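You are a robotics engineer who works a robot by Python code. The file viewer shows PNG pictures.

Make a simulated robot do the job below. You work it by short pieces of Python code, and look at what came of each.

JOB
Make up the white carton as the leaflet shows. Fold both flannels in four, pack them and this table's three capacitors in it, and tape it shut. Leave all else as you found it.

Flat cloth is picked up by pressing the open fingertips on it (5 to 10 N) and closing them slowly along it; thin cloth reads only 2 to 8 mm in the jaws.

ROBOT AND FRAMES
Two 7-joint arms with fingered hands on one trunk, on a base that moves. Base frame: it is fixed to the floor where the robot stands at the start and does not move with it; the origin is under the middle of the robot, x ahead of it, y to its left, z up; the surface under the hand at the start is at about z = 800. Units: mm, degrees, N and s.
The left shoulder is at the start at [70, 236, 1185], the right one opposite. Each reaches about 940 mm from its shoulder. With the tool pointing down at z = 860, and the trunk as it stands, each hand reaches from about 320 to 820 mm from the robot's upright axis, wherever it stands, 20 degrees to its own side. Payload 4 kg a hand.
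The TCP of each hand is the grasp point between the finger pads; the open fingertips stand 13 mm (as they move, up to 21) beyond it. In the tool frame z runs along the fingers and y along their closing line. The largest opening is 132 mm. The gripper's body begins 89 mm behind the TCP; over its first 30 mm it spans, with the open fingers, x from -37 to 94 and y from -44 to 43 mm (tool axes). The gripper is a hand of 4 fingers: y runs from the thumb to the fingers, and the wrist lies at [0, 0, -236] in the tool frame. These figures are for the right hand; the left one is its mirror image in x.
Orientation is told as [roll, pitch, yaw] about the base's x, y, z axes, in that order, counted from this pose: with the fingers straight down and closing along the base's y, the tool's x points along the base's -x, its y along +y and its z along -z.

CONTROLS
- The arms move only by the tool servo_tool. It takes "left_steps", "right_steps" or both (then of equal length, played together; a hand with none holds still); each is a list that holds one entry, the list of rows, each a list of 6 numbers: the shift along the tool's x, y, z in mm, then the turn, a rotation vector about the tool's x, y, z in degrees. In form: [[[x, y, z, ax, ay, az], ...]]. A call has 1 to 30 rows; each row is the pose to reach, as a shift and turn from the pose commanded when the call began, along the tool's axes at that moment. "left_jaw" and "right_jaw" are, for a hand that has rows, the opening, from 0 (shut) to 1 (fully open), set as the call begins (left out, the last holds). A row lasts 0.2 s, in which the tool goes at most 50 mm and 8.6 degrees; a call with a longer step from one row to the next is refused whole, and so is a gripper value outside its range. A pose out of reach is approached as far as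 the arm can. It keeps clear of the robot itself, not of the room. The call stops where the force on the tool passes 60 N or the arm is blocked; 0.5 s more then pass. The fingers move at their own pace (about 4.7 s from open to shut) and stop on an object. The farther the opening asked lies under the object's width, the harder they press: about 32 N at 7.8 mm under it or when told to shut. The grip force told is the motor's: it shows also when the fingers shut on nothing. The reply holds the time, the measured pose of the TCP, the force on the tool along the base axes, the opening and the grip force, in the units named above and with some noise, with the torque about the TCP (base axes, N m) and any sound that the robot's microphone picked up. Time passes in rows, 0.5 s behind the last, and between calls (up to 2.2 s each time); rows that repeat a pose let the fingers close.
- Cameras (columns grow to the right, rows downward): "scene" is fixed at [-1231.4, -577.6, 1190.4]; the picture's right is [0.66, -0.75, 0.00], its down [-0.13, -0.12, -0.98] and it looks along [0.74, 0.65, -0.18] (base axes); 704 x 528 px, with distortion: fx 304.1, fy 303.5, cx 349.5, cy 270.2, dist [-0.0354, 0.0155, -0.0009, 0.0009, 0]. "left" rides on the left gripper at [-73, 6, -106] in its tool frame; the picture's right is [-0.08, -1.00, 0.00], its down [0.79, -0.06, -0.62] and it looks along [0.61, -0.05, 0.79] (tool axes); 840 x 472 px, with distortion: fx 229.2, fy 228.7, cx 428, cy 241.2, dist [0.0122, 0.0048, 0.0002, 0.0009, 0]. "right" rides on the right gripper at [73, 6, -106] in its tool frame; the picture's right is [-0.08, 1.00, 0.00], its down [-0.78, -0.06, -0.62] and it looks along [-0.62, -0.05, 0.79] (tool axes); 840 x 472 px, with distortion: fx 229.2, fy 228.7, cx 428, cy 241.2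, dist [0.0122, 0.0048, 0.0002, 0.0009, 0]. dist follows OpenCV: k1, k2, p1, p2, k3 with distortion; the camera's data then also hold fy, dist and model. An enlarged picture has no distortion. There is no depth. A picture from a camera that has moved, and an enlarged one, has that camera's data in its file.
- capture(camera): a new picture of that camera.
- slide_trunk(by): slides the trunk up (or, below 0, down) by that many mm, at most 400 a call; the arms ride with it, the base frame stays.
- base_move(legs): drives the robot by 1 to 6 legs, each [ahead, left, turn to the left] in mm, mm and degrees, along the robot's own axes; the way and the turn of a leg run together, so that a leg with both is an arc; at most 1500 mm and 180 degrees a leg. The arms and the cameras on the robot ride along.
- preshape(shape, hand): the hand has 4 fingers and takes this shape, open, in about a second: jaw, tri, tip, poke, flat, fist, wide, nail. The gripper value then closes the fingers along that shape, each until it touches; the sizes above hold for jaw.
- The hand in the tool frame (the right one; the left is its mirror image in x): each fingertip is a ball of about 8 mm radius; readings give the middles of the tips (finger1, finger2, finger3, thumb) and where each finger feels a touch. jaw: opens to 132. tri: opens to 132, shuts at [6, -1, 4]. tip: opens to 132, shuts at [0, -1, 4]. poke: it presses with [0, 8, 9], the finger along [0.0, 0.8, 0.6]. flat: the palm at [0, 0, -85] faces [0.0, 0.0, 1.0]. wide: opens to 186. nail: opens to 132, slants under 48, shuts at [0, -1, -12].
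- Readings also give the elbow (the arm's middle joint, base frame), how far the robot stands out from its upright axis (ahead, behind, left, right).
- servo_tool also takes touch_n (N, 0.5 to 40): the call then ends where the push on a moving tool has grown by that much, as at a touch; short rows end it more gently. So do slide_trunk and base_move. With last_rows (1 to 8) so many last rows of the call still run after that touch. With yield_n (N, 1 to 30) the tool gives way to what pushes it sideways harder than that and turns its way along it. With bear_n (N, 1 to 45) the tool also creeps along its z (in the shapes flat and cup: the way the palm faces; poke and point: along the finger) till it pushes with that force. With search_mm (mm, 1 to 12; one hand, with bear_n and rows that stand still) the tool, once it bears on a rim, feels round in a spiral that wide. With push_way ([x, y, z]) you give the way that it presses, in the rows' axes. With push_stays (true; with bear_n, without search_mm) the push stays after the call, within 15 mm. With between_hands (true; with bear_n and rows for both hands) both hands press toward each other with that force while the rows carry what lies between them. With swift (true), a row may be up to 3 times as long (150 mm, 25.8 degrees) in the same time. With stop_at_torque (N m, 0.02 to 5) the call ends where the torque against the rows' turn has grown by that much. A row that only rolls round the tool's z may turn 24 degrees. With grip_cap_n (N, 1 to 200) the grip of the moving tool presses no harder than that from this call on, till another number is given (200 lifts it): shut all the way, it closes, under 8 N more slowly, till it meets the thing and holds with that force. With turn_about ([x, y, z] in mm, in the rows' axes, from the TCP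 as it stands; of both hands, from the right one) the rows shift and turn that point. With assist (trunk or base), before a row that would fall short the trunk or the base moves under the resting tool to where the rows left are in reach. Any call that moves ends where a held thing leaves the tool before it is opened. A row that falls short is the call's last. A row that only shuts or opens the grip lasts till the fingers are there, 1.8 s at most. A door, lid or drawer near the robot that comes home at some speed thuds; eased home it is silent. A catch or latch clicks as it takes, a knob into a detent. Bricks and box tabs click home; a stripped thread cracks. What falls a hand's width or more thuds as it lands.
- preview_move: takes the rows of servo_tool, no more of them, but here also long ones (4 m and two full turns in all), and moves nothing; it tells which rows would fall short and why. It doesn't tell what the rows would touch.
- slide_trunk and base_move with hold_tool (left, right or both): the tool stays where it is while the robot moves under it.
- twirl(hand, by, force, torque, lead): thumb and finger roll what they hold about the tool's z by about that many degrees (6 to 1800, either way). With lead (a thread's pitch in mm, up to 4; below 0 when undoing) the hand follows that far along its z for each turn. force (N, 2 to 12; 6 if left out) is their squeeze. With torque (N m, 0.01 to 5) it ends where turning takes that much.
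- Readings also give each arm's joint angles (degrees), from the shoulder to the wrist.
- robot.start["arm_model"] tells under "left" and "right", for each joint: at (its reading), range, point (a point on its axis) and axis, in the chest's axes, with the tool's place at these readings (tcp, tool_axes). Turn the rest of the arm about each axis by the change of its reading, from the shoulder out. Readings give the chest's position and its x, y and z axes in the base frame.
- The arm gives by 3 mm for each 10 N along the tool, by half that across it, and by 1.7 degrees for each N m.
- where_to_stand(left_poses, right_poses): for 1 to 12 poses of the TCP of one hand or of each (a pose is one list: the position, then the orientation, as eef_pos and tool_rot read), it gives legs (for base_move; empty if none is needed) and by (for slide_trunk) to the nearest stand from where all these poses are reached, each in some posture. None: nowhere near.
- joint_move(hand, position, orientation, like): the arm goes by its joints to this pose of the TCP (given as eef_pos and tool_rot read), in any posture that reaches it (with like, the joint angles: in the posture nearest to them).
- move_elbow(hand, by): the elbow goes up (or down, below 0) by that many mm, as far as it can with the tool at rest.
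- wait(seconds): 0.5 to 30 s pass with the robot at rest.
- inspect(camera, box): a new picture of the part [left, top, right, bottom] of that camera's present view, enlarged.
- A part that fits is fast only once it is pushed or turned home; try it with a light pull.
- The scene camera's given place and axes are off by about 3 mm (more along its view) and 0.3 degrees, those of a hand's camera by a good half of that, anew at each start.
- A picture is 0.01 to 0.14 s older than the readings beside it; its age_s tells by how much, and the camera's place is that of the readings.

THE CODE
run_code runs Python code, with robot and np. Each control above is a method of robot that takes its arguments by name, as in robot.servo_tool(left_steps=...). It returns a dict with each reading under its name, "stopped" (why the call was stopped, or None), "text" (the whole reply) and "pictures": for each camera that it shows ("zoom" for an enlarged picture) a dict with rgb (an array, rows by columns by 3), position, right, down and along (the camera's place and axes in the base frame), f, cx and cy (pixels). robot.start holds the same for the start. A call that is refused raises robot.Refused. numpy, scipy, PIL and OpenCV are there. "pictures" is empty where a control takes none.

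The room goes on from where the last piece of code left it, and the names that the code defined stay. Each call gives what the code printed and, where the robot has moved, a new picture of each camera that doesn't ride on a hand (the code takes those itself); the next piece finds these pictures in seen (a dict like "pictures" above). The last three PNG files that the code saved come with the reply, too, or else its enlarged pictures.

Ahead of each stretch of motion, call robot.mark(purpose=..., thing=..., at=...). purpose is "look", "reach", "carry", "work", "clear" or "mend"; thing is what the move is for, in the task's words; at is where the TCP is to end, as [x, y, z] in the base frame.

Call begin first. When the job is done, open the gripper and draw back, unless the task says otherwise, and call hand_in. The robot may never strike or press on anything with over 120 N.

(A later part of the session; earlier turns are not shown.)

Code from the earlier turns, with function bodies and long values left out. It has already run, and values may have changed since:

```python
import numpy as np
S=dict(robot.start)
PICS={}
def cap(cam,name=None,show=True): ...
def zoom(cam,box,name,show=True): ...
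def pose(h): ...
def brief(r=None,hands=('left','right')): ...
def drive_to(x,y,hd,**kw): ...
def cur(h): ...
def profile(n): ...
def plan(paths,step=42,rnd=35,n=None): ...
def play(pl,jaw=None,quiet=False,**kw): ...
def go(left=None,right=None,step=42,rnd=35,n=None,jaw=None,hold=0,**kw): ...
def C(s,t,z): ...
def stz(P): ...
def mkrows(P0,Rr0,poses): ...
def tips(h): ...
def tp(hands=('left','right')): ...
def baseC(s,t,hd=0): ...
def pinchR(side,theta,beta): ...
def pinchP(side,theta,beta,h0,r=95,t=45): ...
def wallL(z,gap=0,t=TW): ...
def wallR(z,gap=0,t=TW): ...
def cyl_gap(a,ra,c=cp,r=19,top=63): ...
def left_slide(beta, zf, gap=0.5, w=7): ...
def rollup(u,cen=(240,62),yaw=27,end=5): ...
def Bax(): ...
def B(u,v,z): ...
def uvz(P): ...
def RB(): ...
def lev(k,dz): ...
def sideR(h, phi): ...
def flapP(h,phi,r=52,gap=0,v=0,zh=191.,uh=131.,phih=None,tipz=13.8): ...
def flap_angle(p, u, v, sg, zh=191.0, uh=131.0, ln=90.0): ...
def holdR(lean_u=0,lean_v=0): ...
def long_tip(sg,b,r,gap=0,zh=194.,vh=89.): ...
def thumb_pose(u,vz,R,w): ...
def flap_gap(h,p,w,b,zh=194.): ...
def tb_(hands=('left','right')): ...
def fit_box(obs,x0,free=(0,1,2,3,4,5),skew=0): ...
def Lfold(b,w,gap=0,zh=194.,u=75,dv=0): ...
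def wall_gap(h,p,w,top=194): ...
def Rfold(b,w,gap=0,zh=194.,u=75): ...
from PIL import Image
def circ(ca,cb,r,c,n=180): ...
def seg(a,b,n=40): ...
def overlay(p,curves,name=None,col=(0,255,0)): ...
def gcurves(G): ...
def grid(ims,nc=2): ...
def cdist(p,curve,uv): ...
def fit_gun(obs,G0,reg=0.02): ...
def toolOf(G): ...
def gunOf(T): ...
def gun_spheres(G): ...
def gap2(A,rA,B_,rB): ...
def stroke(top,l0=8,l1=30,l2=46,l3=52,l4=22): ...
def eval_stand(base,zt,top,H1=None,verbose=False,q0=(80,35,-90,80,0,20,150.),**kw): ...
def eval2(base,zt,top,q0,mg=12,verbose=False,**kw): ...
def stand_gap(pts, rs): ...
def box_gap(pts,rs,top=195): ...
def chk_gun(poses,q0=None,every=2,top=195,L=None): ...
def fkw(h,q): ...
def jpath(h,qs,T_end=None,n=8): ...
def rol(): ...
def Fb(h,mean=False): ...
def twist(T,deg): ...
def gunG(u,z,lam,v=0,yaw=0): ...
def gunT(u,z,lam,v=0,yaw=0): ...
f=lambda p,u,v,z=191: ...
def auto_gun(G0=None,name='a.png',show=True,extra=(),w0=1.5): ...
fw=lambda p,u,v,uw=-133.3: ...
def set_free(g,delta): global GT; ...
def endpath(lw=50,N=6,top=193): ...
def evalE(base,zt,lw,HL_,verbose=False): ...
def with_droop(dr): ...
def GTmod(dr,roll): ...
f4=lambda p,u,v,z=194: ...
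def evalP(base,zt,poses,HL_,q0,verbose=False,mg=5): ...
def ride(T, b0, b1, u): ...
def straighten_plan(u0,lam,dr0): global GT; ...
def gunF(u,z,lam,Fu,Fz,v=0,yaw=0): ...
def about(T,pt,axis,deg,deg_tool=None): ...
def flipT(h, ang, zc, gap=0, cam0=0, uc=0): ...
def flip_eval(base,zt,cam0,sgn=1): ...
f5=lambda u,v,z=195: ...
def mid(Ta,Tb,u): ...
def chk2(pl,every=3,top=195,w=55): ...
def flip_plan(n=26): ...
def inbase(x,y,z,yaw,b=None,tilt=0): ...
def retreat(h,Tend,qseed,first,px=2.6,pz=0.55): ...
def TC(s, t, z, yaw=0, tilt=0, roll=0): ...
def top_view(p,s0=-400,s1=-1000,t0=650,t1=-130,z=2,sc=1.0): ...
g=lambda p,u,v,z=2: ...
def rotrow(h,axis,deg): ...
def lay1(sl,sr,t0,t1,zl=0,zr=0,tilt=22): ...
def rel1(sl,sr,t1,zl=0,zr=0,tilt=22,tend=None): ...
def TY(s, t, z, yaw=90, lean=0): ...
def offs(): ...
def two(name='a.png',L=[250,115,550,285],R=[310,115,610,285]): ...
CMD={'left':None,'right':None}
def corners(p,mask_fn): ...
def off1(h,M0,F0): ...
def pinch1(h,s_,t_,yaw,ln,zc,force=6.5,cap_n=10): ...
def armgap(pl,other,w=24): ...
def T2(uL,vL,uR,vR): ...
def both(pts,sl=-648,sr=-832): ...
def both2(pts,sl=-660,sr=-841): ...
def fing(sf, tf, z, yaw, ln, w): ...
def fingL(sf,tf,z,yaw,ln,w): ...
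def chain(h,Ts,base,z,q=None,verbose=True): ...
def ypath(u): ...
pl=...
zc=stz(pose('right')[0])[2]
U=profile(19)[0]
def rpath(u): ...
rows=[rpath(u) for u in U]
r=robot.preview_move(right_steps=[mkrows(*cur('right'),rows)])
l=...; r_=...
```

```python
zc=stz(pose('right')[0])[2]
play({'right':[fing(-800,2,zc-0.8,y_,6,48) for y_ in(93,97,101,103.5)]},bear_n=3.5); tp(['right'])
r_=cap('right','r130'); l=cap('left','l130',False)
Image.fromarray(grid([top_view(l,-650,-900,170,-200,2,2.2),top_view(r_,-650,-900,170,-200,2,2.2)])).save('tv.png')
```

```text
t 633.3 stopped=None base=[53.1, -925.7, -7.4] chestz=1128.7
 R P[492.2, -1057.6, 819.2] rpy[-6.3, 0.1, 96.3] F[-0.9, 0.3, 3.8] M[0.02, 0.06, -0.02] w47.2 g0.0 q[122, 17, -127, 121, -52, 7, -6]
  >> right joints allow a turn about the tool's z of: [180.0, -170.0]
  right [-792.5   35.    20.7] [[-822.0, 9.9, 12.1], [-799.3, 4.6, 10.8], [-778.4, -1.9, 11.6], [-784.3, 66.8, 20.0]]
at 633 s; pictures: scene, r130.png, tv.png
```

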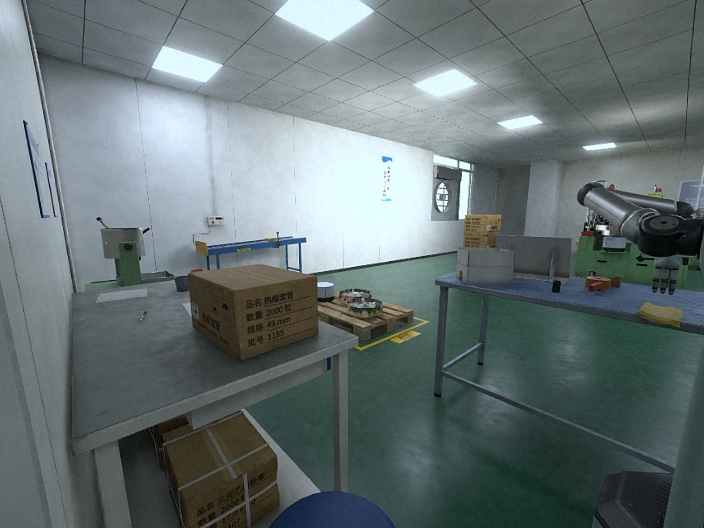

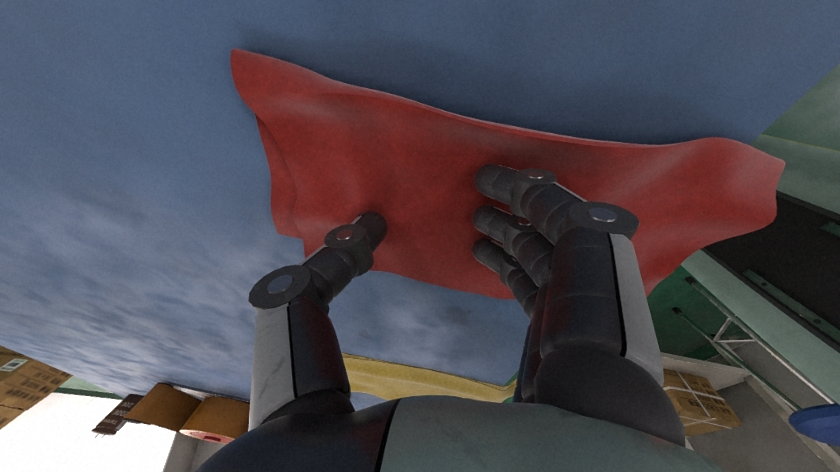

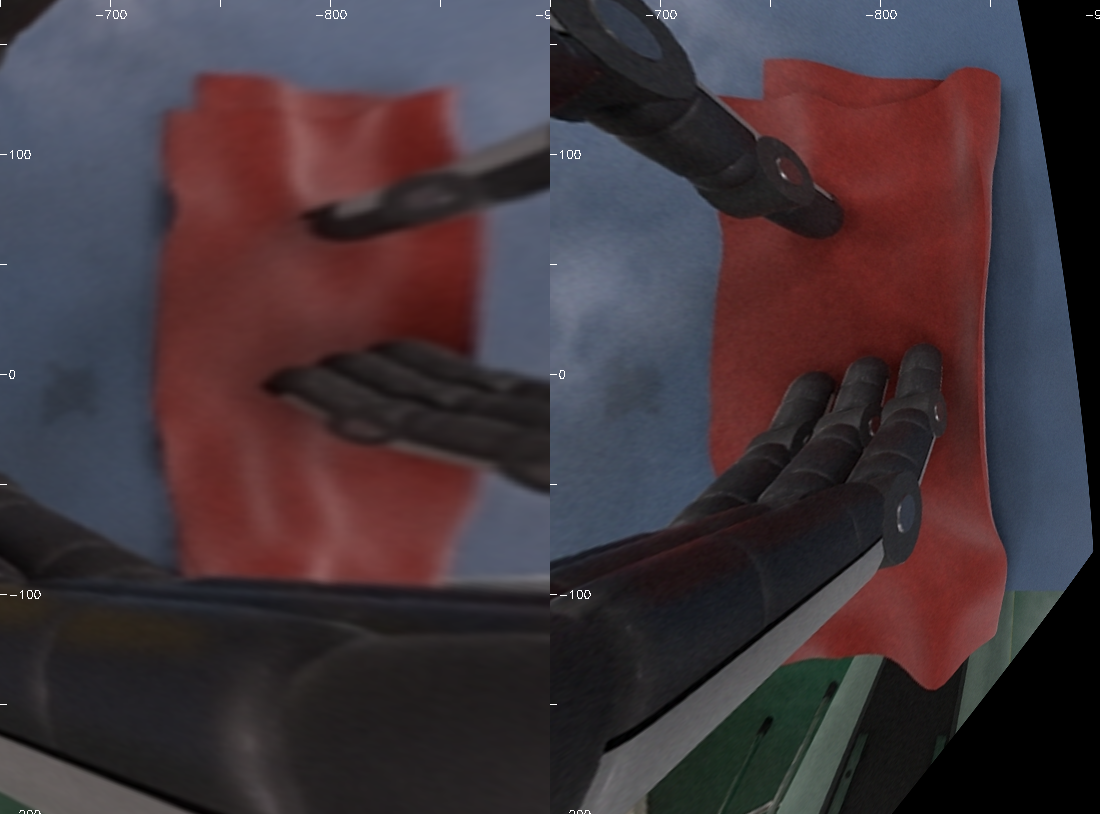

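```python
def FC(s_,tf,zf,ln,w,yaw=90):
    # pose with the middle finger's ball centre at (s_,tf,zf)
    P,R=TY(0,0,0,yaw,ln); off=R@np.array([0,w/2+8,5.]); return C(s_,tf,zf)-off,R
te=-100
for bt in(-610,-625):
  b=baseC(-645,bt,0); print('base',bt)
  for h,s_,q in(('left',-506,[122,42,-130,127,-61,2,-13]),('right',-790,[122,17,-127,121,-52,7,7])):
    Ts=[FC(s_,te-60,40,25,40),FC(s_,te-35,-25,45,40),FC(s_,te-13,-24,45,40),FC(s_,te-13,-2,45,0),TY(s_,-172,30,90,32),TY(s_,-80,108,90,0),TY(s_,-10,85,90,-10),TY(s_,30,22,90,-10),TY(s_,70,22,90,0)]
    print(h,[o[:3] for o in chain(h,Ts,b,1129,q=q)])
```

```text
base -610
left [(0, 178, 487), (0, 130, 423), (0, 151, 426), (0, 137, 433), (9, 126, 412), (0, 217, 449), (0, 182, 439), (0, 172, 389), (0, 178, 395)]
right [(0, 176, 518), (0, 130, 449), (0, 152, 452), (0, 138, 459), (11, 129, 408), (0, 219, 449), (0, 183, 439), (0, 173, 390), (0, 180, 395)]
base -625
left [(0, 190, 484), (0, 145, 422), (0, 166, 423), (0, 152, 431), (0, 133, 471), (0, 204, 493), (0, 169, 464), (0, 164, 392), (0, 170, 398)]
right [(0, 189, 516), (0, 145, 449), (0, 167, 451), (0, 153, 458), (0, 133, 485), (0, 201, 507), (0, 168, 472), (0, 166, 393), (0, 171, 400)]
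at 633 s; pictures: none, as the robot has not moved
```

```python
robot.mark(purpose='reach',thing='yellow flannel',at=C(-506,-180,100).round().tolist())
CMD['right']=None; CMD['left']=None
go(right=[TY(-800,35,50,100,6),TY(-858,28,100,90,10)],left=[TY(-575,28,100,90,10)],jaw={'right':52/132},quiet=True)
r=drive_to(*baseC(-648,-622,0)); CMD['right']=None; CMD['left']=None; brief(r)
print(stz(np.r_[S['robot x, y, heading'][:2],0])); tp()
l=cap('left','l131',False); r_=cap('right','r131',False)
Image.fromarray(grid([l['rgb'],r_['rgb']])).save('a.png')
Image.fromarray(grid([top_view(l,-400,-640,170,-200,2,2.2),top_view(r_,-670,-910,170,-200,2,2.2)])).save('tv.png')
```

```text
t 637.5 stopped=None base=[-141.4, -830.5, -7.3] chestz=1129.3
 L P[318.8, -745.3, 898.3] rpy[-10.0, -0.2, 83.1] F[-0.1, 0.2, -0.2] M[-0.04, -0.03, 0.02] w51.2 g0.1 q[127, 33, -117, 130, -67, 10, 4]
 R P[285.0, -1027.5, 897.1] rpy[-10.2, 0.1, 83.2] F[-0.3, -0.3, 0.6] M[0.05, -0.03, 0.01] w51.6 g0.0 q[134, 30, -126, 131, -58, 11, 4]
[-647.2 -622.2 -798.5]
  left [-504.6 -176.4   99.8] [[-482.0, -209.7, 88.1], [-504.8, -209.2, 88.8], [-527.8, -208.5, 88.1], [-504.8, -140.5, 101.6]]
  right [-788.8 -174.3   98.6] [[-811.8, -207.1, 87.7], [-789.3, -207.1, 87.8], [-765.5, -206.6, 87.0], [-789.0, -139.3, 101.1]]
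at 638 s; pictures: scene, a.png, tv.png
```

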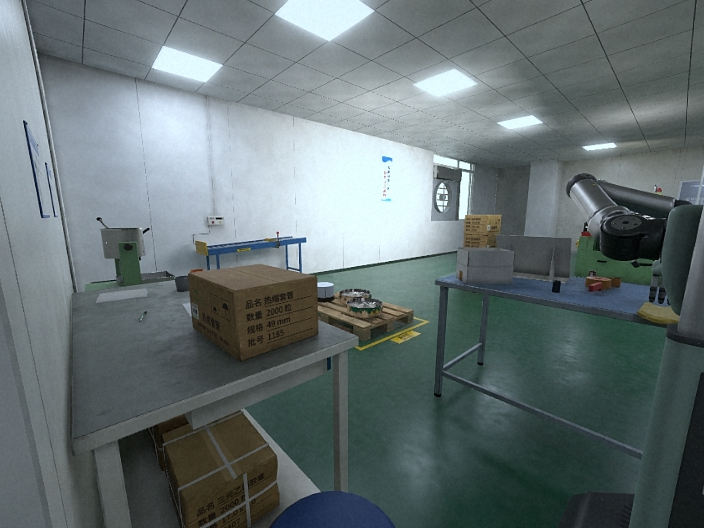

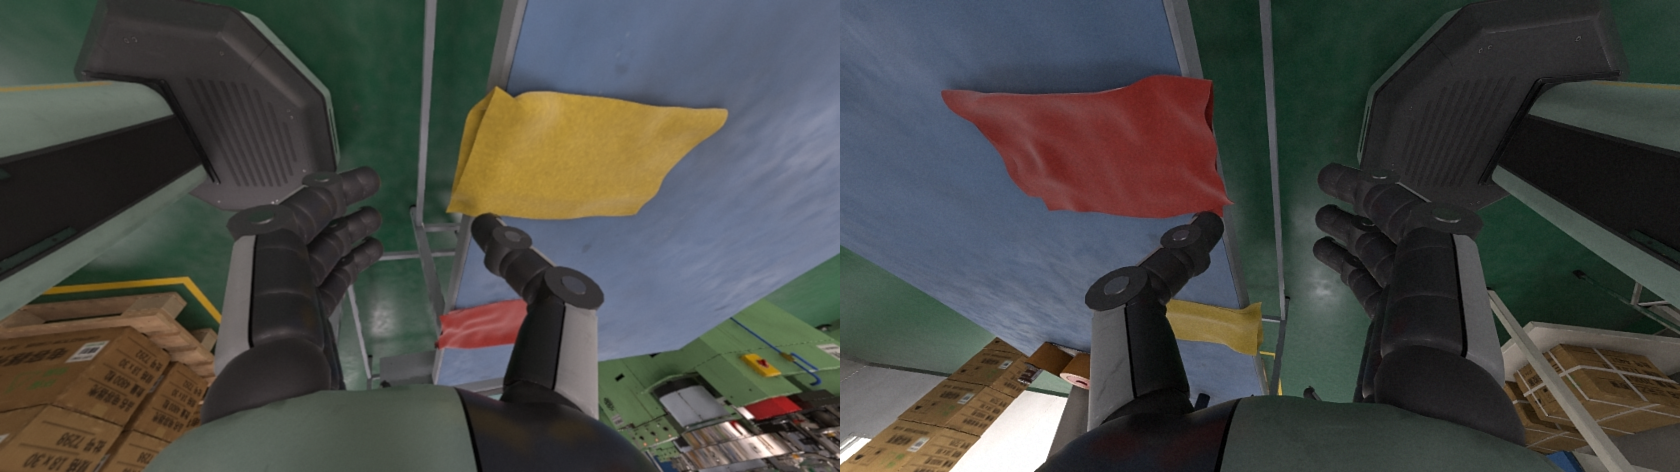

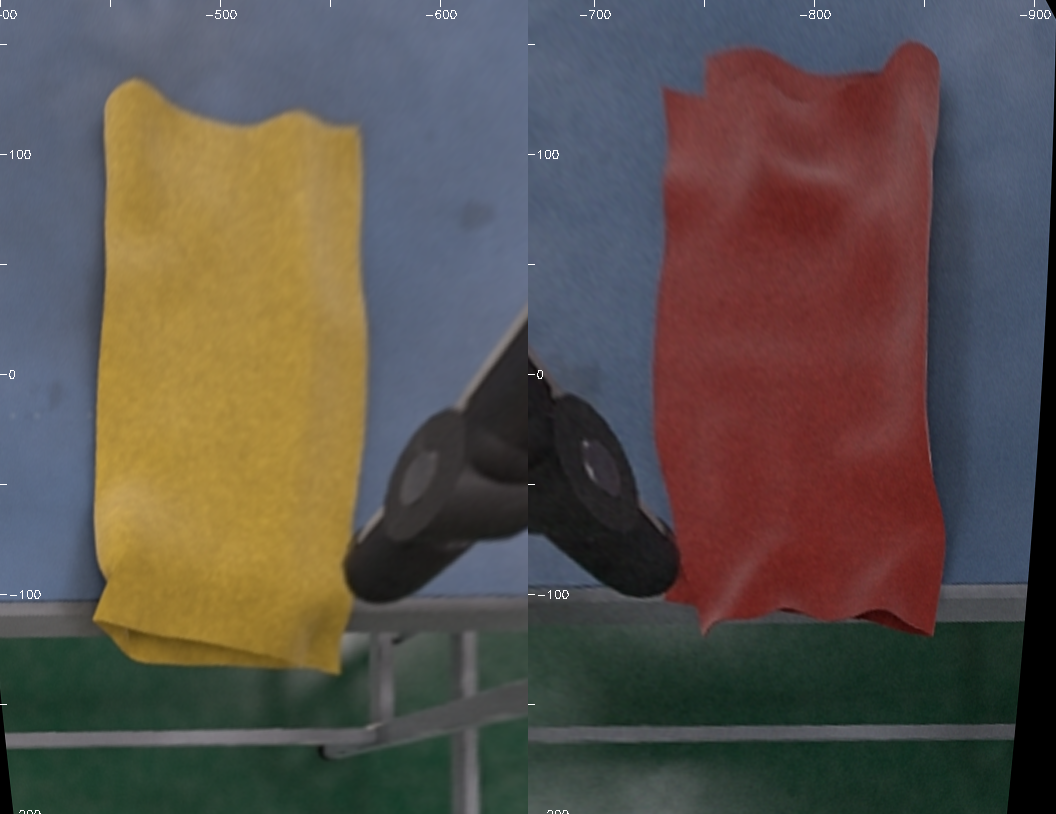

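```python
a=zoom('left',[410,70,560,230],'a',False); b_=zoom('right',[300,60,450,220],'b',False)
c=zoom('right',[370,280,460,370],'c',False); d=zoom('left',[400,280,490,370],'d',False)
Image.fromarray(np.vstack([grid([a['rgb'],b_['rgb']]),grid([c['rgb'],d['rgb']])])).save('a.png')
```

```text
at 638 s; pictures: a.png
```

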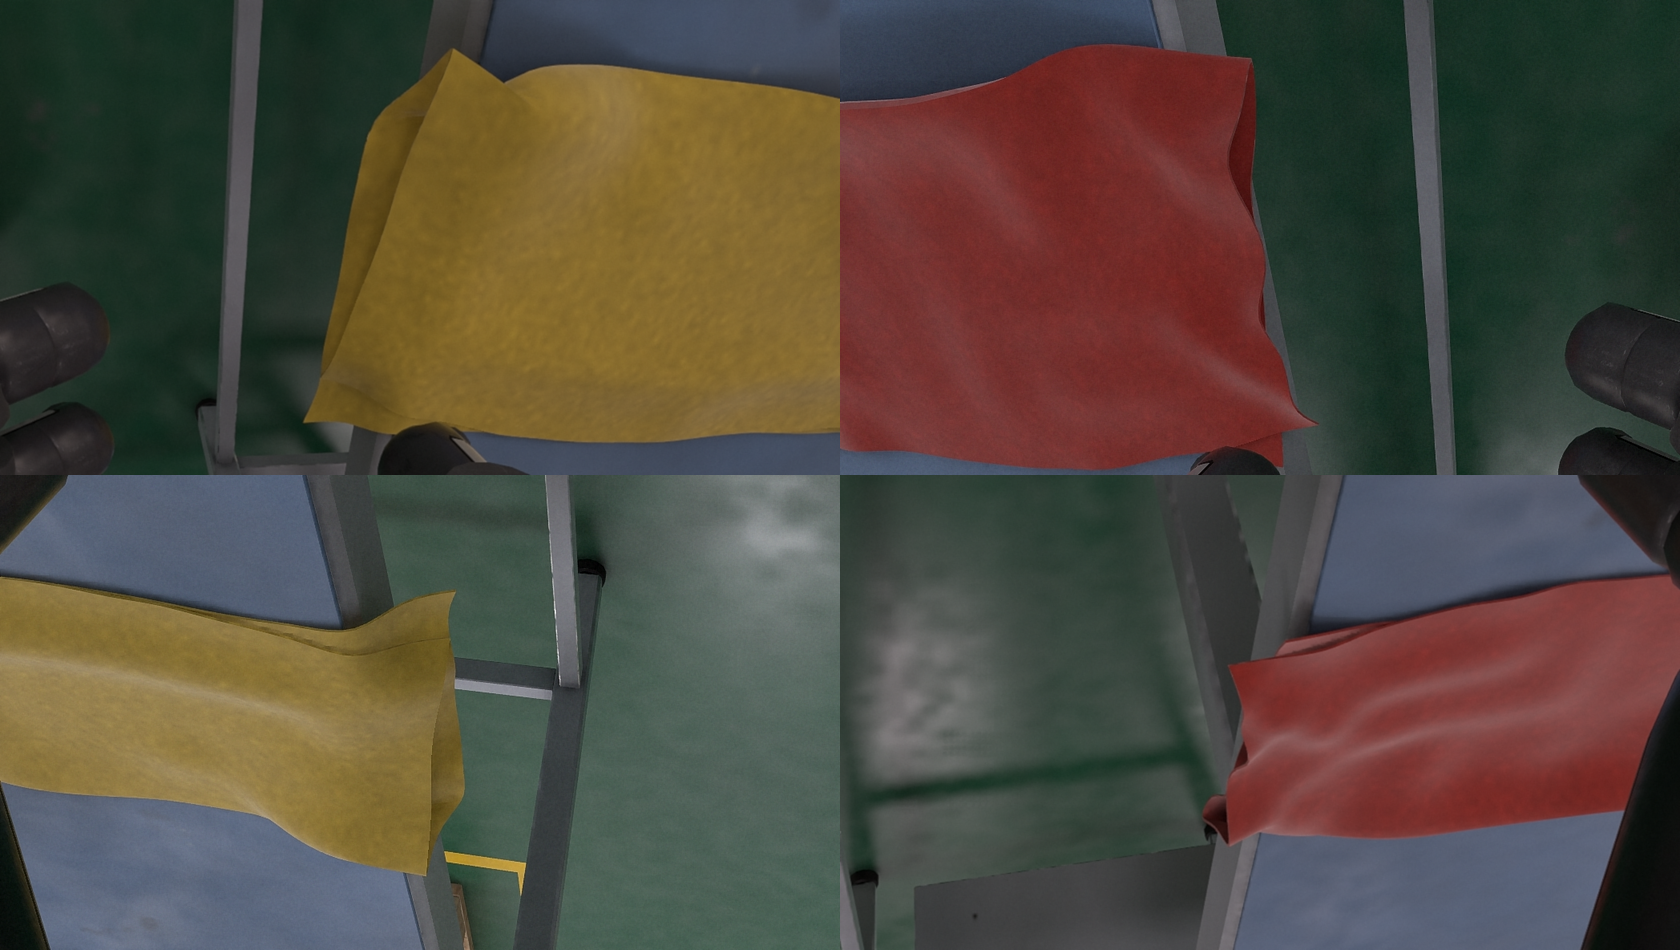

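```python
teL=-103; teR=-97; sY=-504; sR=-793
robot.mark(purpose='reach',thing='yellow flannel',at=np.round(FC(sY,teL-30,-26,45,40)[0]).tolist())
pl=plan({'left':[FC(sY,teL-72,30,32,40),FC(sY,teL-48,-20,44,40),FC(sY,teL-30,-26,45,40)],'right':[FC(sR,teR-72,34,32,40),FC(sR,teR-48,-14,44,40),FC(sR,teR-30,-20,45,40)]},step=30,rnd=20)
r=robot.preview_move(left_steps=[mkrows(*cur('left'),pl['left'])],right_steps=[mkrows(*cur('right'),pl['right'])]); print(len(pl['left']),r['text'].split('\n')[0])
assert r['text'].startswith('every')
play(pl,jaw={'left':40/132,'right':40/132}); tp()
l=cap('left','l132',False); r_=cap('right','r132',False)
two('a.png',L=[270,60,610,340],R=[250,60,590,340])
```

```text
9 every row is in reach
t 639.9 stopped=None base=[-141.4, -830.5, -7.3] chestz=1128.9
 L P[378.1, -752.4, 795.5] rpy[-44.8, 0.2, 82.8] F[0.0, 0.1, -0.3] M[-0.03, -0.05, 0.01] w40.4 g0.1 q[109, 20, -133, 134, -67, -53, 22]
 R P[347.6, -1040.0, 802.1] rpy[-45.0, 0.1, 82.8] F[-0.3, -0.4, 1.3] M[0.07, 0.13, 0.04] w40.0 g0.1 q[108, 22, -131, 134, -68, -53, 20]
  >> left joints allow a turn about the tool's z of: [200.0, -150.0] | right joints allow a turn about the tool's z of: [160.0, -200.0]
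  left [-504.2 -116.7   -3. ] [[-481.5, -133.1, -25.9], [-503.6, -133.5, -25.9], [-527.6, -132.6, -26.5], [-504.7, -94.6, 14.9]]
  right [-793.3 -110.7    3.6] [[-816.0, -126.4, -19.8], [-793.3, -127.1, -19.7], [-770.7, -127.0, -20.1], [-793.7, -88.3, 22.1]]
at 640 s; pictures: scene, a.png
```

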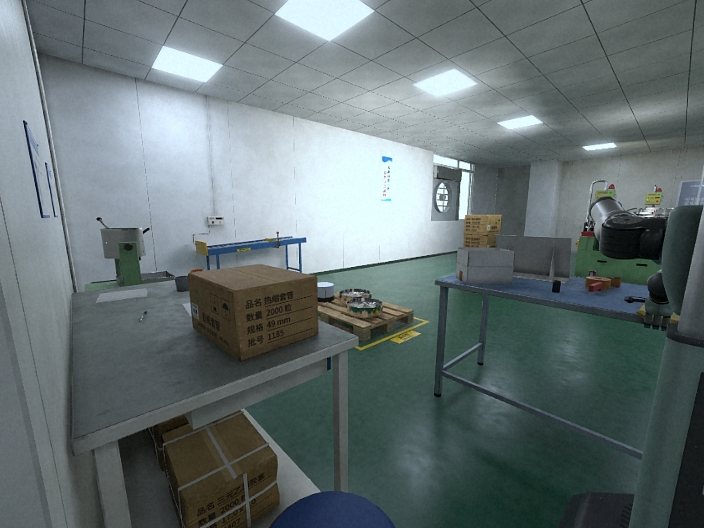

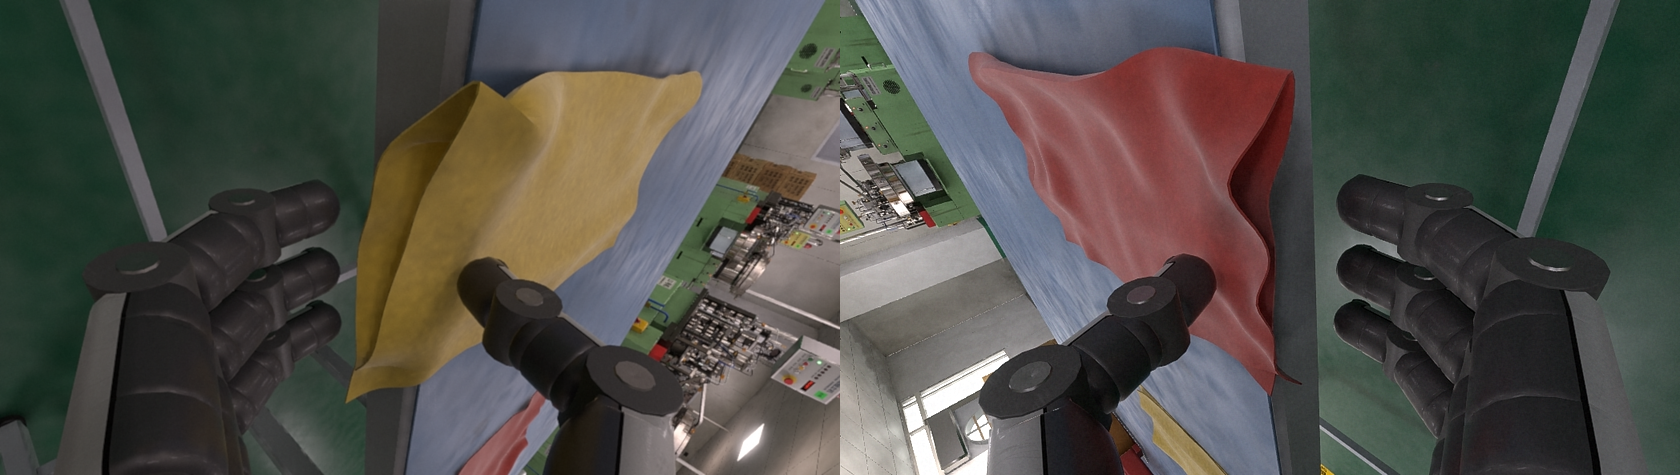

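```python
a=PICS['a']; b_=PICS['b']
for u,v in[(476,10),(471,60),(413,420),(407,465)]: print('L mat',g(a,u,v,-1),g(a,u,v,-3))
for u,v in[(449,10),(443,70)]: print('L chamfer',g(a,u,v,-6))
for u,v in[(379,10),(376,120),(366,460)]: print('L bottom',g(a,u,v,-30),g(a,u,v,-35),g(a,u,v,-40))
for u,v in[(1211,10),(1217,45),(1273,410),(1281,465)]: print('R mat',g(b_,u-840,v,-1),g(b_,u-840,v,-3))
for u,v in[(1305,10),(1311,200),(1319,460)]: print('R bottom',g(b_,u-840,v,-30),g(b_,u-840,v,-35),g(b_,u-840,v,-40))
l=PICS['l131']; r_=PICS['r131']
for u,v in[(527,5),(508,80)]: print('L131',g(l,u,v,-1),g(l,u,v,-3))
```

```text
L mat [-431.5 -101.9   -1. ] [-431.6  -99.2   -3. ]
L mat [-441.6 -100.7   -1. ] [-441.9  -97.9   -3. ]
L mat [-593.7  -99.9   -1. ] [-598.4  -97.1   -3. ]
L mat [-637.2  -98.5   -1. ] [-643.1  -95.7   -3. ]
L chamfer [-432.1 -105.8   -6. ]
L chamfer [-444.4 -105.2   -6. ]
L bottom [-433.8 -106.3  -30. ] [-433.9 -101.8  -35. ] [-434.   -97.2  -40. ]
L bottom [-461.5 -105.9  -30. ] [-463.1 -101.3  -35. ] [-464.6  -96.7  -40. ]
L bottom [-663.6 -103.1  -30. ] [-675.4  -98.4  -35. ] [-687.3  -93.6  -40. ]
R mat [-866.2  -91.1   -1. ] [-866.2  -88.5   -3. ]
R mat [-858.8  -91.6   -1. ] [-858.6  -89.    -3. ]
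R mat [-707.   -96.3   -1. ] [-702.9  -93.8   -3. ]
R mat [-657.3  -97.4   -1. ] [-651.9  -95.    -3. ]
R bottom [-864.1  -97.3  -30. ] [-864.   -92.9  -35. ] [-863.9  -88.5  -40. ]
R bottom [-807.   -98.3  -30. ] [-804.2  -94.   -35. ] [-801.4  -89.6  -40. ]
R bottom [-630.7 -101.3  -30. ] [-619.5  -97.1  -35. ] [-608.4  -92.8  -40. ]
L131 [-397.8 -101.1   -1. ] [-397.4 -100.1   -3. ]
L131 [-437.9 -101.2   -1. ] [-437.9 -100.2   -3. ]
at 640 s; pictures: none, as the robot has not moved
```

```python
tfL=-116.5; tfR=-110.5
def SC(s_,tf,zth,w,ln=45): 
    D=w+18; zf=zth-D*np.sin(np.radians(ln))+0.7; return FC(s_,tf,zf,ln,w)
robot.mark(purpose='reach',thing='yellow flannel',at=np.round(SC(sY,tfL,14,22)[0]).tolist())
play({'left':[FC(sY,-127,-23,45,40),FC(sY,-119,-21,45,40)],'right':[FC(sR,-121,-19,45,40),FC(sR,-113,-19,45,40)]},quiet=True)
ws=[33,27,22,22]
play({'left':[SC(sY,tfL-0.5,z_,w_) for z_,w_ in zip((18,16,14,14),ws)],'right':[SC(sR,tfR-0.5,z_,w_) for z_,w_ in zip((19,16,13,12.5),ws)]},jaw={'left':22/132,'right':22/132}); tp()
two('a.png',L=[320,100,560,320],R=[300,100,540,320])
```

```text
t 642.6 stopped=None base=[-141.4, -830.5, -7.3] chestz=1129.6
 L P[388.0, -753.1, 801.5] rpy[-45.0, -0.2, 82.7] F[0.1, -0.2, -0.2] M[0.01, -0.03, 0.04] w24.0 g2.8 q[107, 24, -129, 133, -69, -53, 18]
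 R P[357.1, -1040.1, 800.6] rpy[-44.9, 0.1, 82.8] F[0.3, -0.6, 1.1] M[0.09, 0.17, 0.04] w24.4 g5.5 q[106, 26, -127, 132, -69, -53, 15]
  >> left joints allow a turn about the tool's z of: [190.0, -160.0] | right joints allow a turn about the tool's z of: [160.0, -190.0]
  left [-503.6 -106.8    3. ] [[-480.4, -116.3, -14.0], [-502.9, -116.7, -13.8], [-527.0, -116.6, -13.8], [-503.6, -88.5, 17.5]]
  right [-792.2 -101.2    2.1] [[-815.0, -110.4, -14.1], [-792.6, -110.7, -14.8], [-768.9, -111.3, -15.0], [-792.1, -85.1, 14.4]]
at 643 s; pictures: scene, a.png
```

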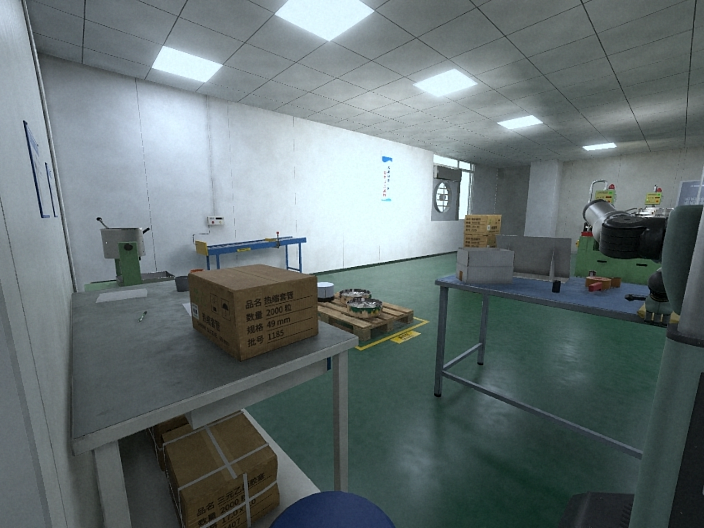

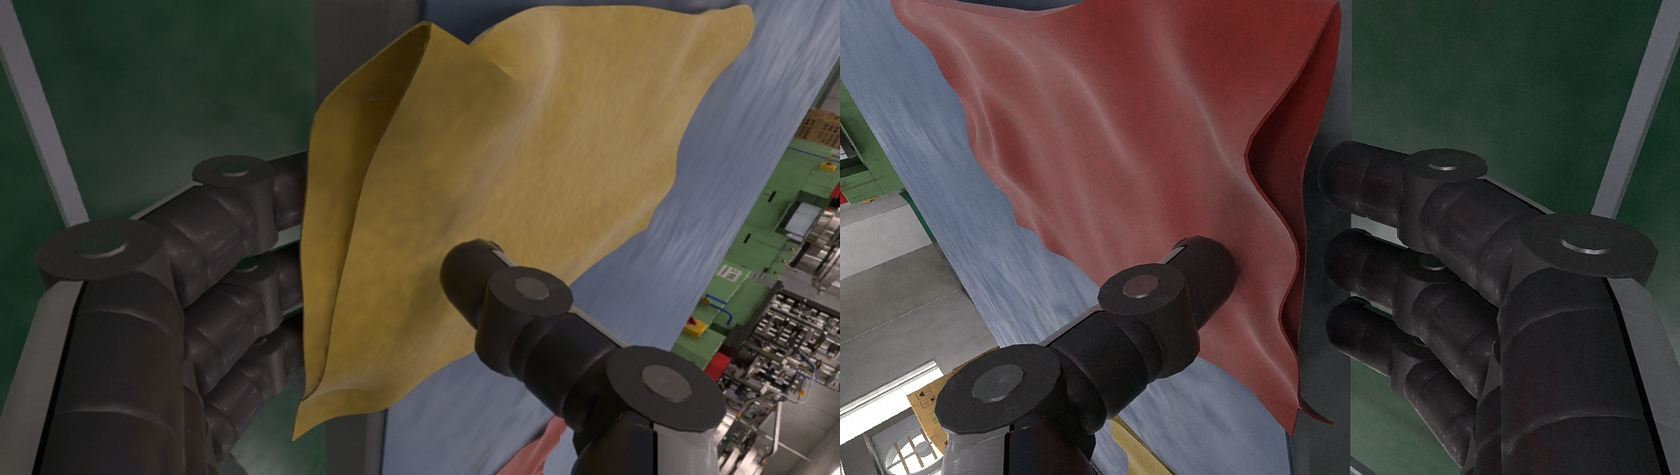

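```python
robot.mark(purpose='reach',thing='red flannel',at=np.round(SC(sR,tfR,12,0)[0]).tolist())
play({'left':[SC(sY,tfL-0.5,13,w_) for w_ in(16,10,4,0,0,0)],'right':[SC(sR,tfR,16,26),SC(sR,tfR,16,31),SC(sR,tfR,15,33),SC(sR,tfR,12,33),SC(sR,tfR,10,33),SC(sR,tfR,10,33)]},jaw={'left':0,'right':33/132},grip_cap_n=14); tp()
two('a.png',L=[320,100,560,320],R=[300,100,540,320])
```

```text
t 644.3 stopped=None base=[-141.4, -830.5, -7.3] chestz=1129.6
 L P[380.5, -752.5, 809.0] rpy[-45.1, -0.2, 82.8] F[0.3, -0.1, -0.3] M[-0.01, -0.06, 0.03] w0.0 g14.5 q[108, 22, -129, 135, -72, -52, 22]
 R P[361.6, -1040.3, 794.3] rpy[-45.0, 0.1, 82.8] F[0.1, -0.4, 2.0] M[0.08, 0.21, 0.04] w33.2 g0.1 q[104, 26, -128, 130, -67, -54, 12]
  >> left joints allow a turn about the tool's z of: [200.0, -150.0] | right joints allow a turn about the tool's z of: [170.0, -190.0]
  left [-504.  -114.3   10.5] [[-481.4, -112.7, 6.6], [-504.0, -114.7, 0.7], [-526.6, -110.8, 6.8], [-503.8, -103.1, 13.5]]
  right [-791.8  -96.7   -4.2] [[-814.4, -111.1, -24.4], [-792.6, -110.2, -24.8], [-768.7, -111.4, -24.3], [-791.2, -76.9, 11.9]]
at 645 s; pictures: scene, a.png
```

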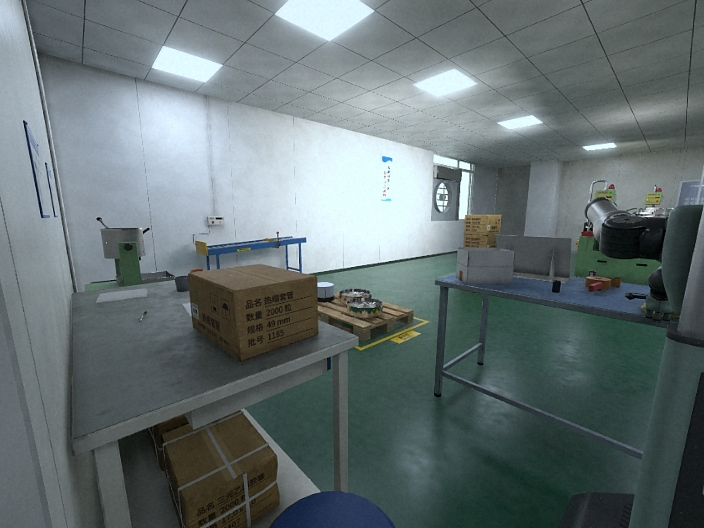

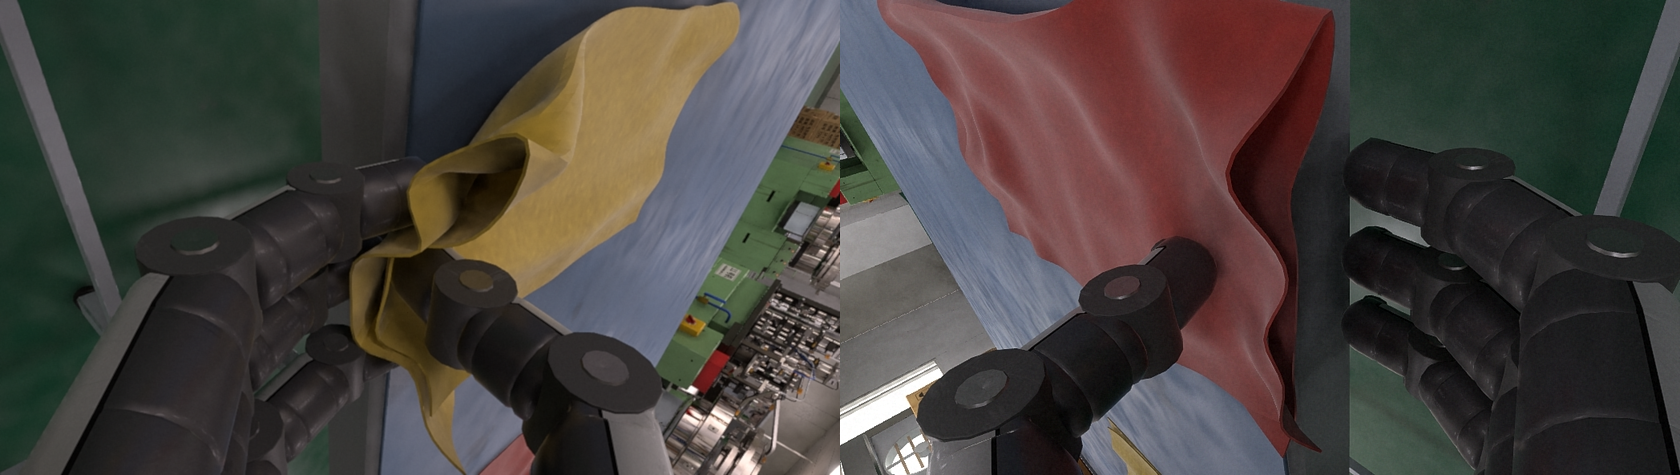

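```python
play({'right':[SC(sR,tfR,8.8,w_) for w_ in(33,29,24,19,16)]},jaw={'right':13/132}); tp(['right'])
b_=zoom('right',[300,100,540,320],'b')
```

```text
t 646.3 stopped=None base=[-141.4, -830.5, -7.3] chestz=1129.6
 R P[355.0, -1039.7, 799.3] rpy[-45.0, 0.1, 82.8] F[0.3, -0.5, 2.5] M[0.06, 0.1, 0.03] w16.4 g14.3 q[105, 26, -127, 132, -69, -53, 16]
  >> right joints allow a turn about the tool's z of: [160.0, -190.0]
  right [-792.1 -103.4    0.8] [[-815.4, -110.3, -12.9], [-792.2, -109.8, -13.1], [-769.4, -109.9, -13.2], [-791.6, -88.5, 12.0]]
at 647 s; pictures: scene, b.png
```

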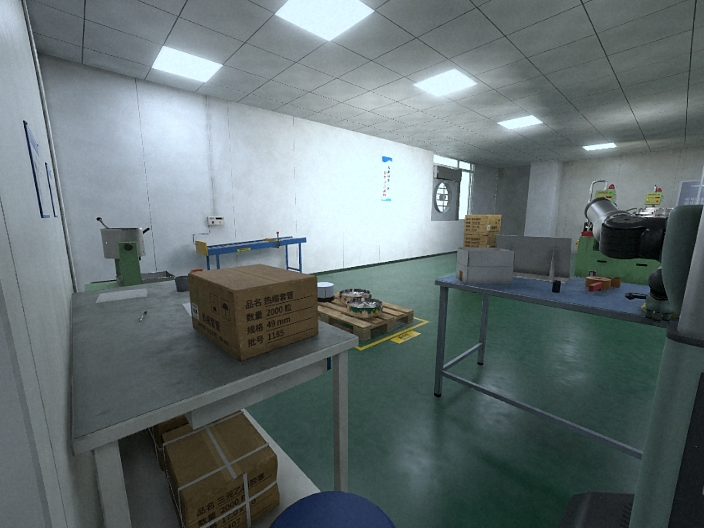

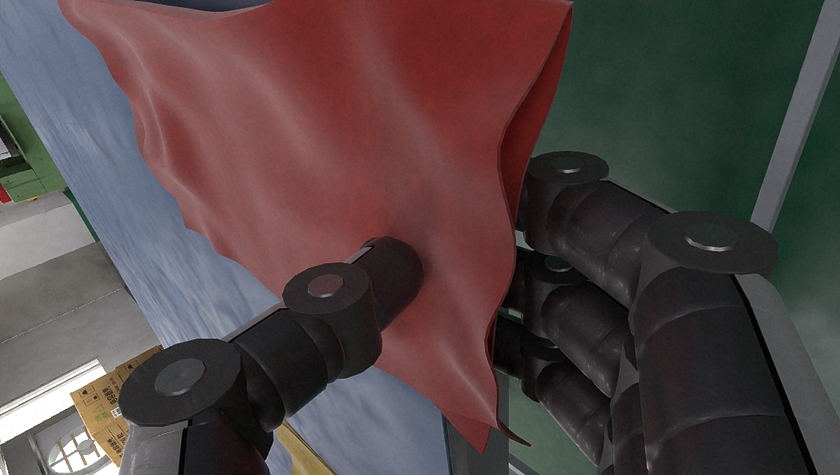

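```python
play({'right':[SC(sR,tfR,12,w_) for w_ in(11,5,0,0,0)]},jaw={'right':0},grip_cap_n=14); tp(['right'])
b_=zoom('right',[300,100,540,320],'b')
```

```text
t 648.5 stopped=None base=[-141.4, -830.5, -7.3] chestz=1129.6
 R P[349.8, -1038.8, 808.5] rpy[-45.0, 0.1, 82.8] F[0.0, -0.6, 1.5] M[0.1, 0.16, 0.06] w2.4 g14.4 q[106, 25, -127, 134, -72, -52, 19]
  >> left_mean force: [0.03, -0.09, 0.49] | right_mean force: [0.13, -0.61, 1.29] | right joints allow a turn about the tool's z of: [160.0, -200.0]
  right [-791.8 -108.6   10. ] [[-814.9, -108.8, 6.4], [-792.0, -112.6, -0.5], [-768.7, -109.7, 7.3], [-791.9, -103.8, 14.0]]
at 649 s; pictures: scene, b.png
```

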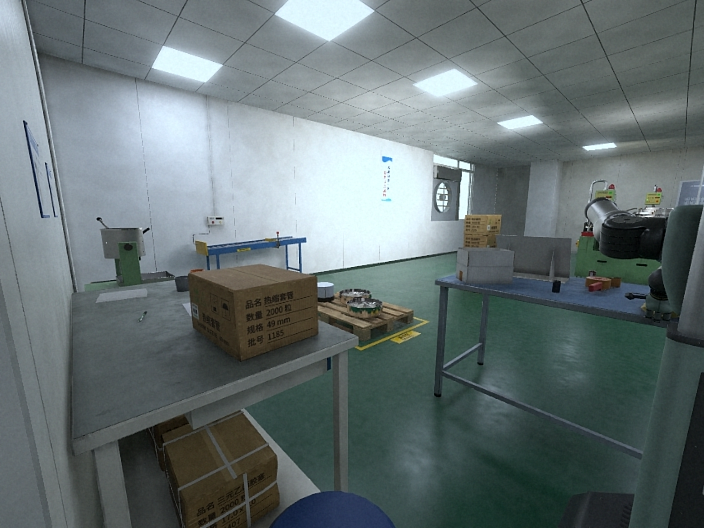

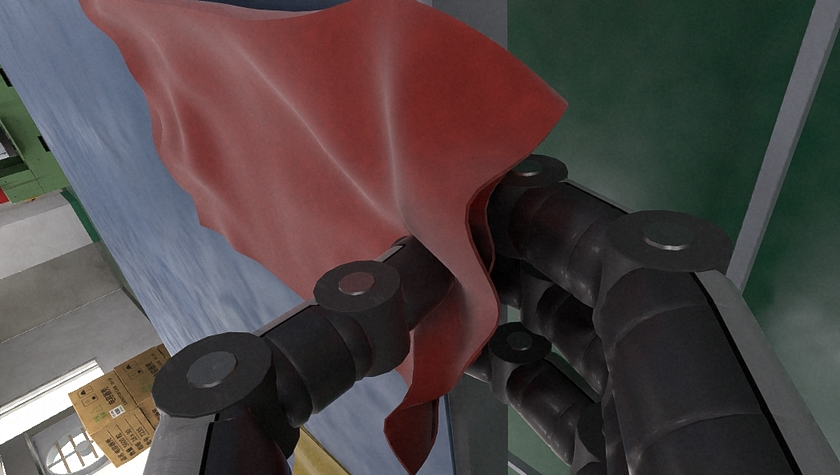

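```python
CMD['left']=None; CMD['right']=None
robot.mark(purpose='work',thing='both flannels',at=C(sY,-78,103).round().tolist())
pl=plan({'left':[TY(sY,-142,18,90,41),TY(sY,-172,32,90,33),TY(sY,-140,80,90,18),TY(sY,-78,103,90,0)],'right':[TY(sR,-138,18,90,41),TY(sR,-168,32,90,33),TY(sR,-138,77,90,18),TY(sR,-80,99,90,0)]},step=26,rnd=18)
r=robot.preview_move(left_steps=[mkrows(*cur('left'),pl['left'])],right_steps=[mkrows(*cur('right'),pl['right'])]); print(len(pl['left']),r['text'].split('\n')[0])
assert r['text'].startswith('every')
play(pl)
l=cap('left','l133',False); r_=cap('right','r133',False)
two('a.png',L=[290,70,670,340],R=[190,70,570,340])
Image.fromarray(grid([top_view(l,-400,-640,130,-160,2,2.4),top_view(r_,-670,-910,130,-160,2,2.4)])).save('tv.png')
```

```text
13 every row is in reach
t 652.3 stopped=None base=[-141.4, -830.5, -7.3] chestz=1129.3
 L P[415.6, -756.8, 901.5] rpy[0.0, 0.3, 82.7] F[-0.1, -0.2, -0.3] M[0.02, -0.01, 0.02] w0.0 g14.2 q[119, 26, -117, 99, -73, 23, -20]
 R P[377.2, -1043.9, 897.5] rpy[-0.3, -0.2, 82.9] F[-0.3, -0.2, 0.4] M[0.03, -0.04, -0.02] w0.0 g14.3 q[120, 27, -119, 100, -71, 23, -19]
  >> left joints allow a turn about the tool's z of: [160.0, -190.0] | right joints allow a turn about the tool's z of: [190.0, -160.0]
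at 652 s; pictures: scene, a.png, tv.png
```

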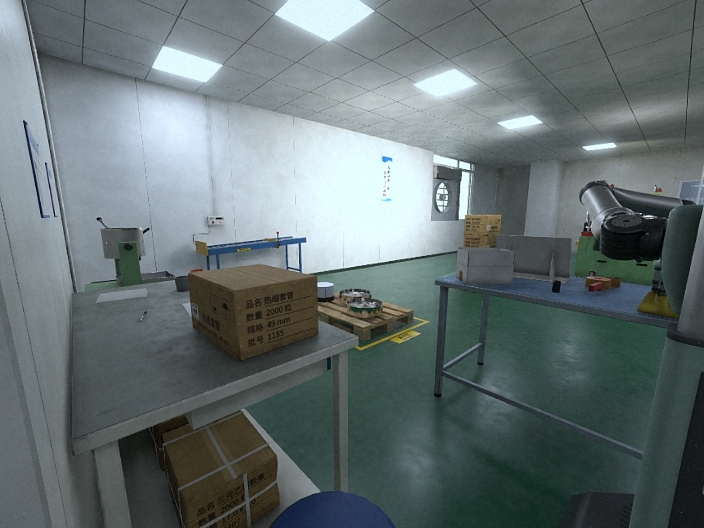

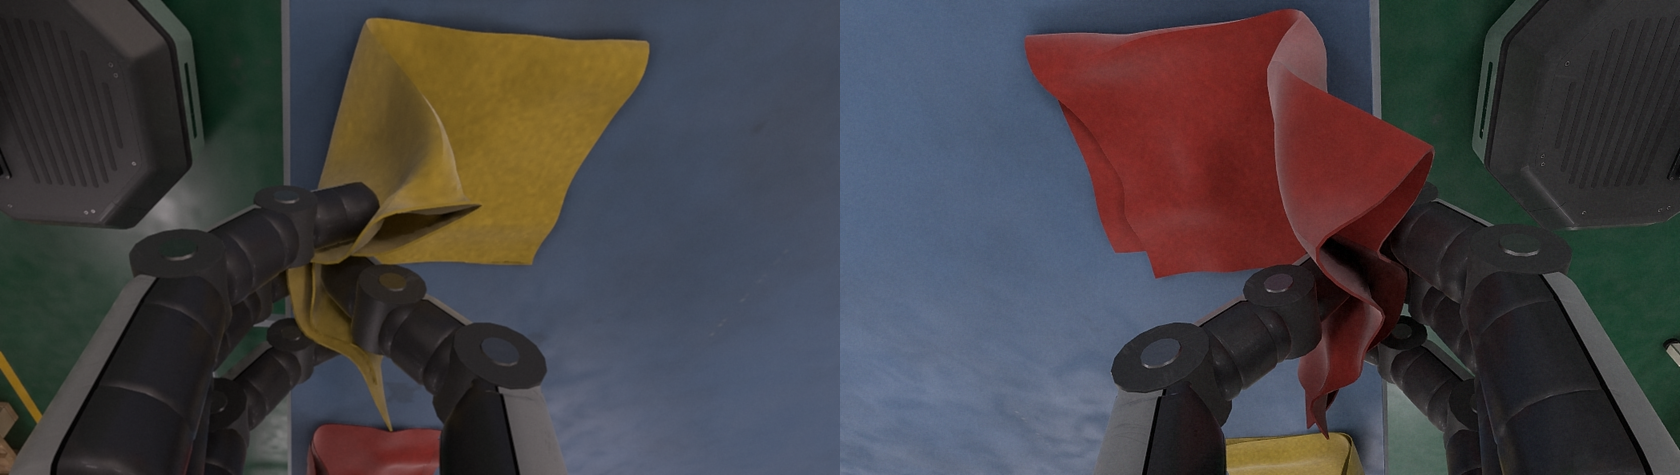

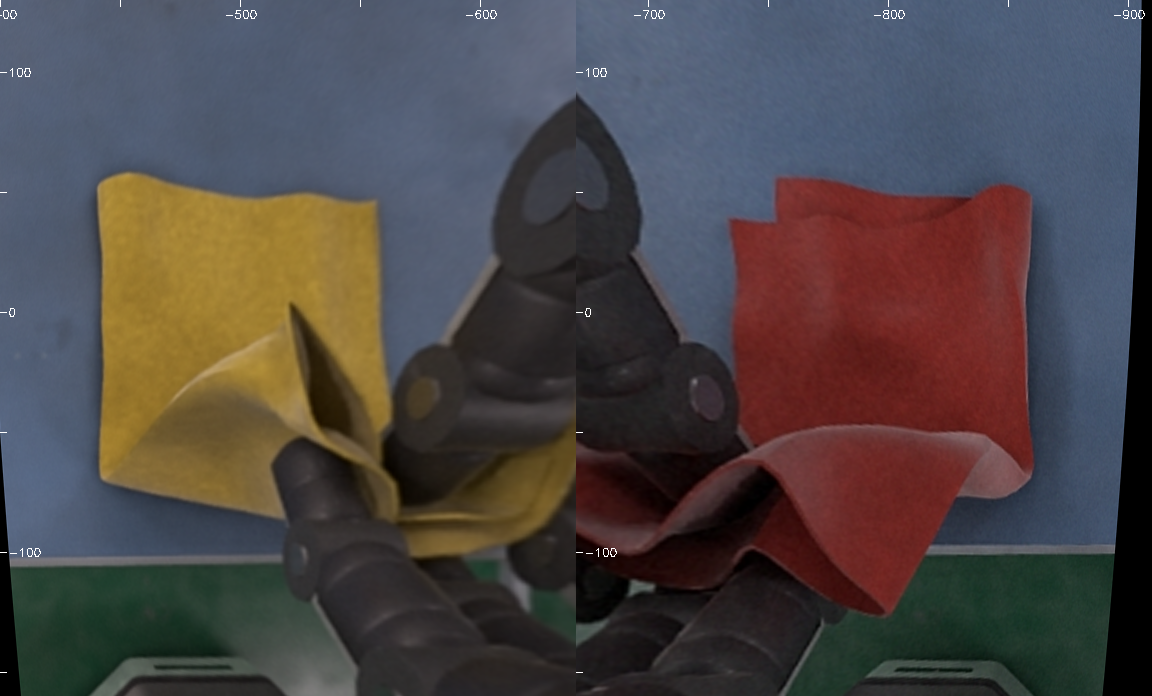

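```python
robot.mark(purpose='work',thing='both flannels',at=C(sY,20,42).round().tolist())
pl=plan({'left':[TY(-502,-38,94,90,0),TY(-501,0,68,90,0),TY(-501,19,42,90,0)],'right':[TY(-795,-42,90,90,0),TY(-796,-8,66,90,0),TY(-797,8,42,90,0)]},step=20,rnd=25)
r=robot.preview_move(left_steps=[mkrows(*cur('left'),pl['left'])],right_steps=[mkrows(*cur('right'),pl['right'])]); print(len(pl['left']),r['text'].split('\n')[0])
assert r['text'].startswith('every')
play(pl)
l=cap('left','l134',False); r_=cap('right','r134',False)
two('a.png',L=[190,60,590,340],R=[270,60,670,340])
Image.fromarray(grid([top_view(l,-400,-640,130,-160,2,2.4),top_view(r_,-670,-910,130,-160,2,2.4)])).save('tv.png')
z=zoom('scene',[615,265,704,335],'z')
```

```text
8 every row is in reach
t 654.5 stopped=None base=[-141.4, -830.5, -7.3] chestz=1129.3
 L P[513.4, -766.2, 839.6] rpy[-0.1, 0.4, 82.6] F[-0.2, -0.4, -0.2] M[0.06, -0.05, 0.03] w0.0 g14.1 q[109, 15, -123, 71, -69, 26, -35]
 R P[465.4, -1058.2, 839.6] rpy[-0.3, -0.2, 82.9] F[-0.2, -0.1, 0.5] M[0.0, -0.01, 0.0] w0.0 g13.5 q[111, 17, -124, 76, -67, 26, -32]
  >> left joints allow a turn about the tool's z of: [150.0, -210.0] | right joints allow a turn about the tool's z of: [210.0, -150.0]
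at 654 s; pictures: scene, a.png, tv.png, z.png
```

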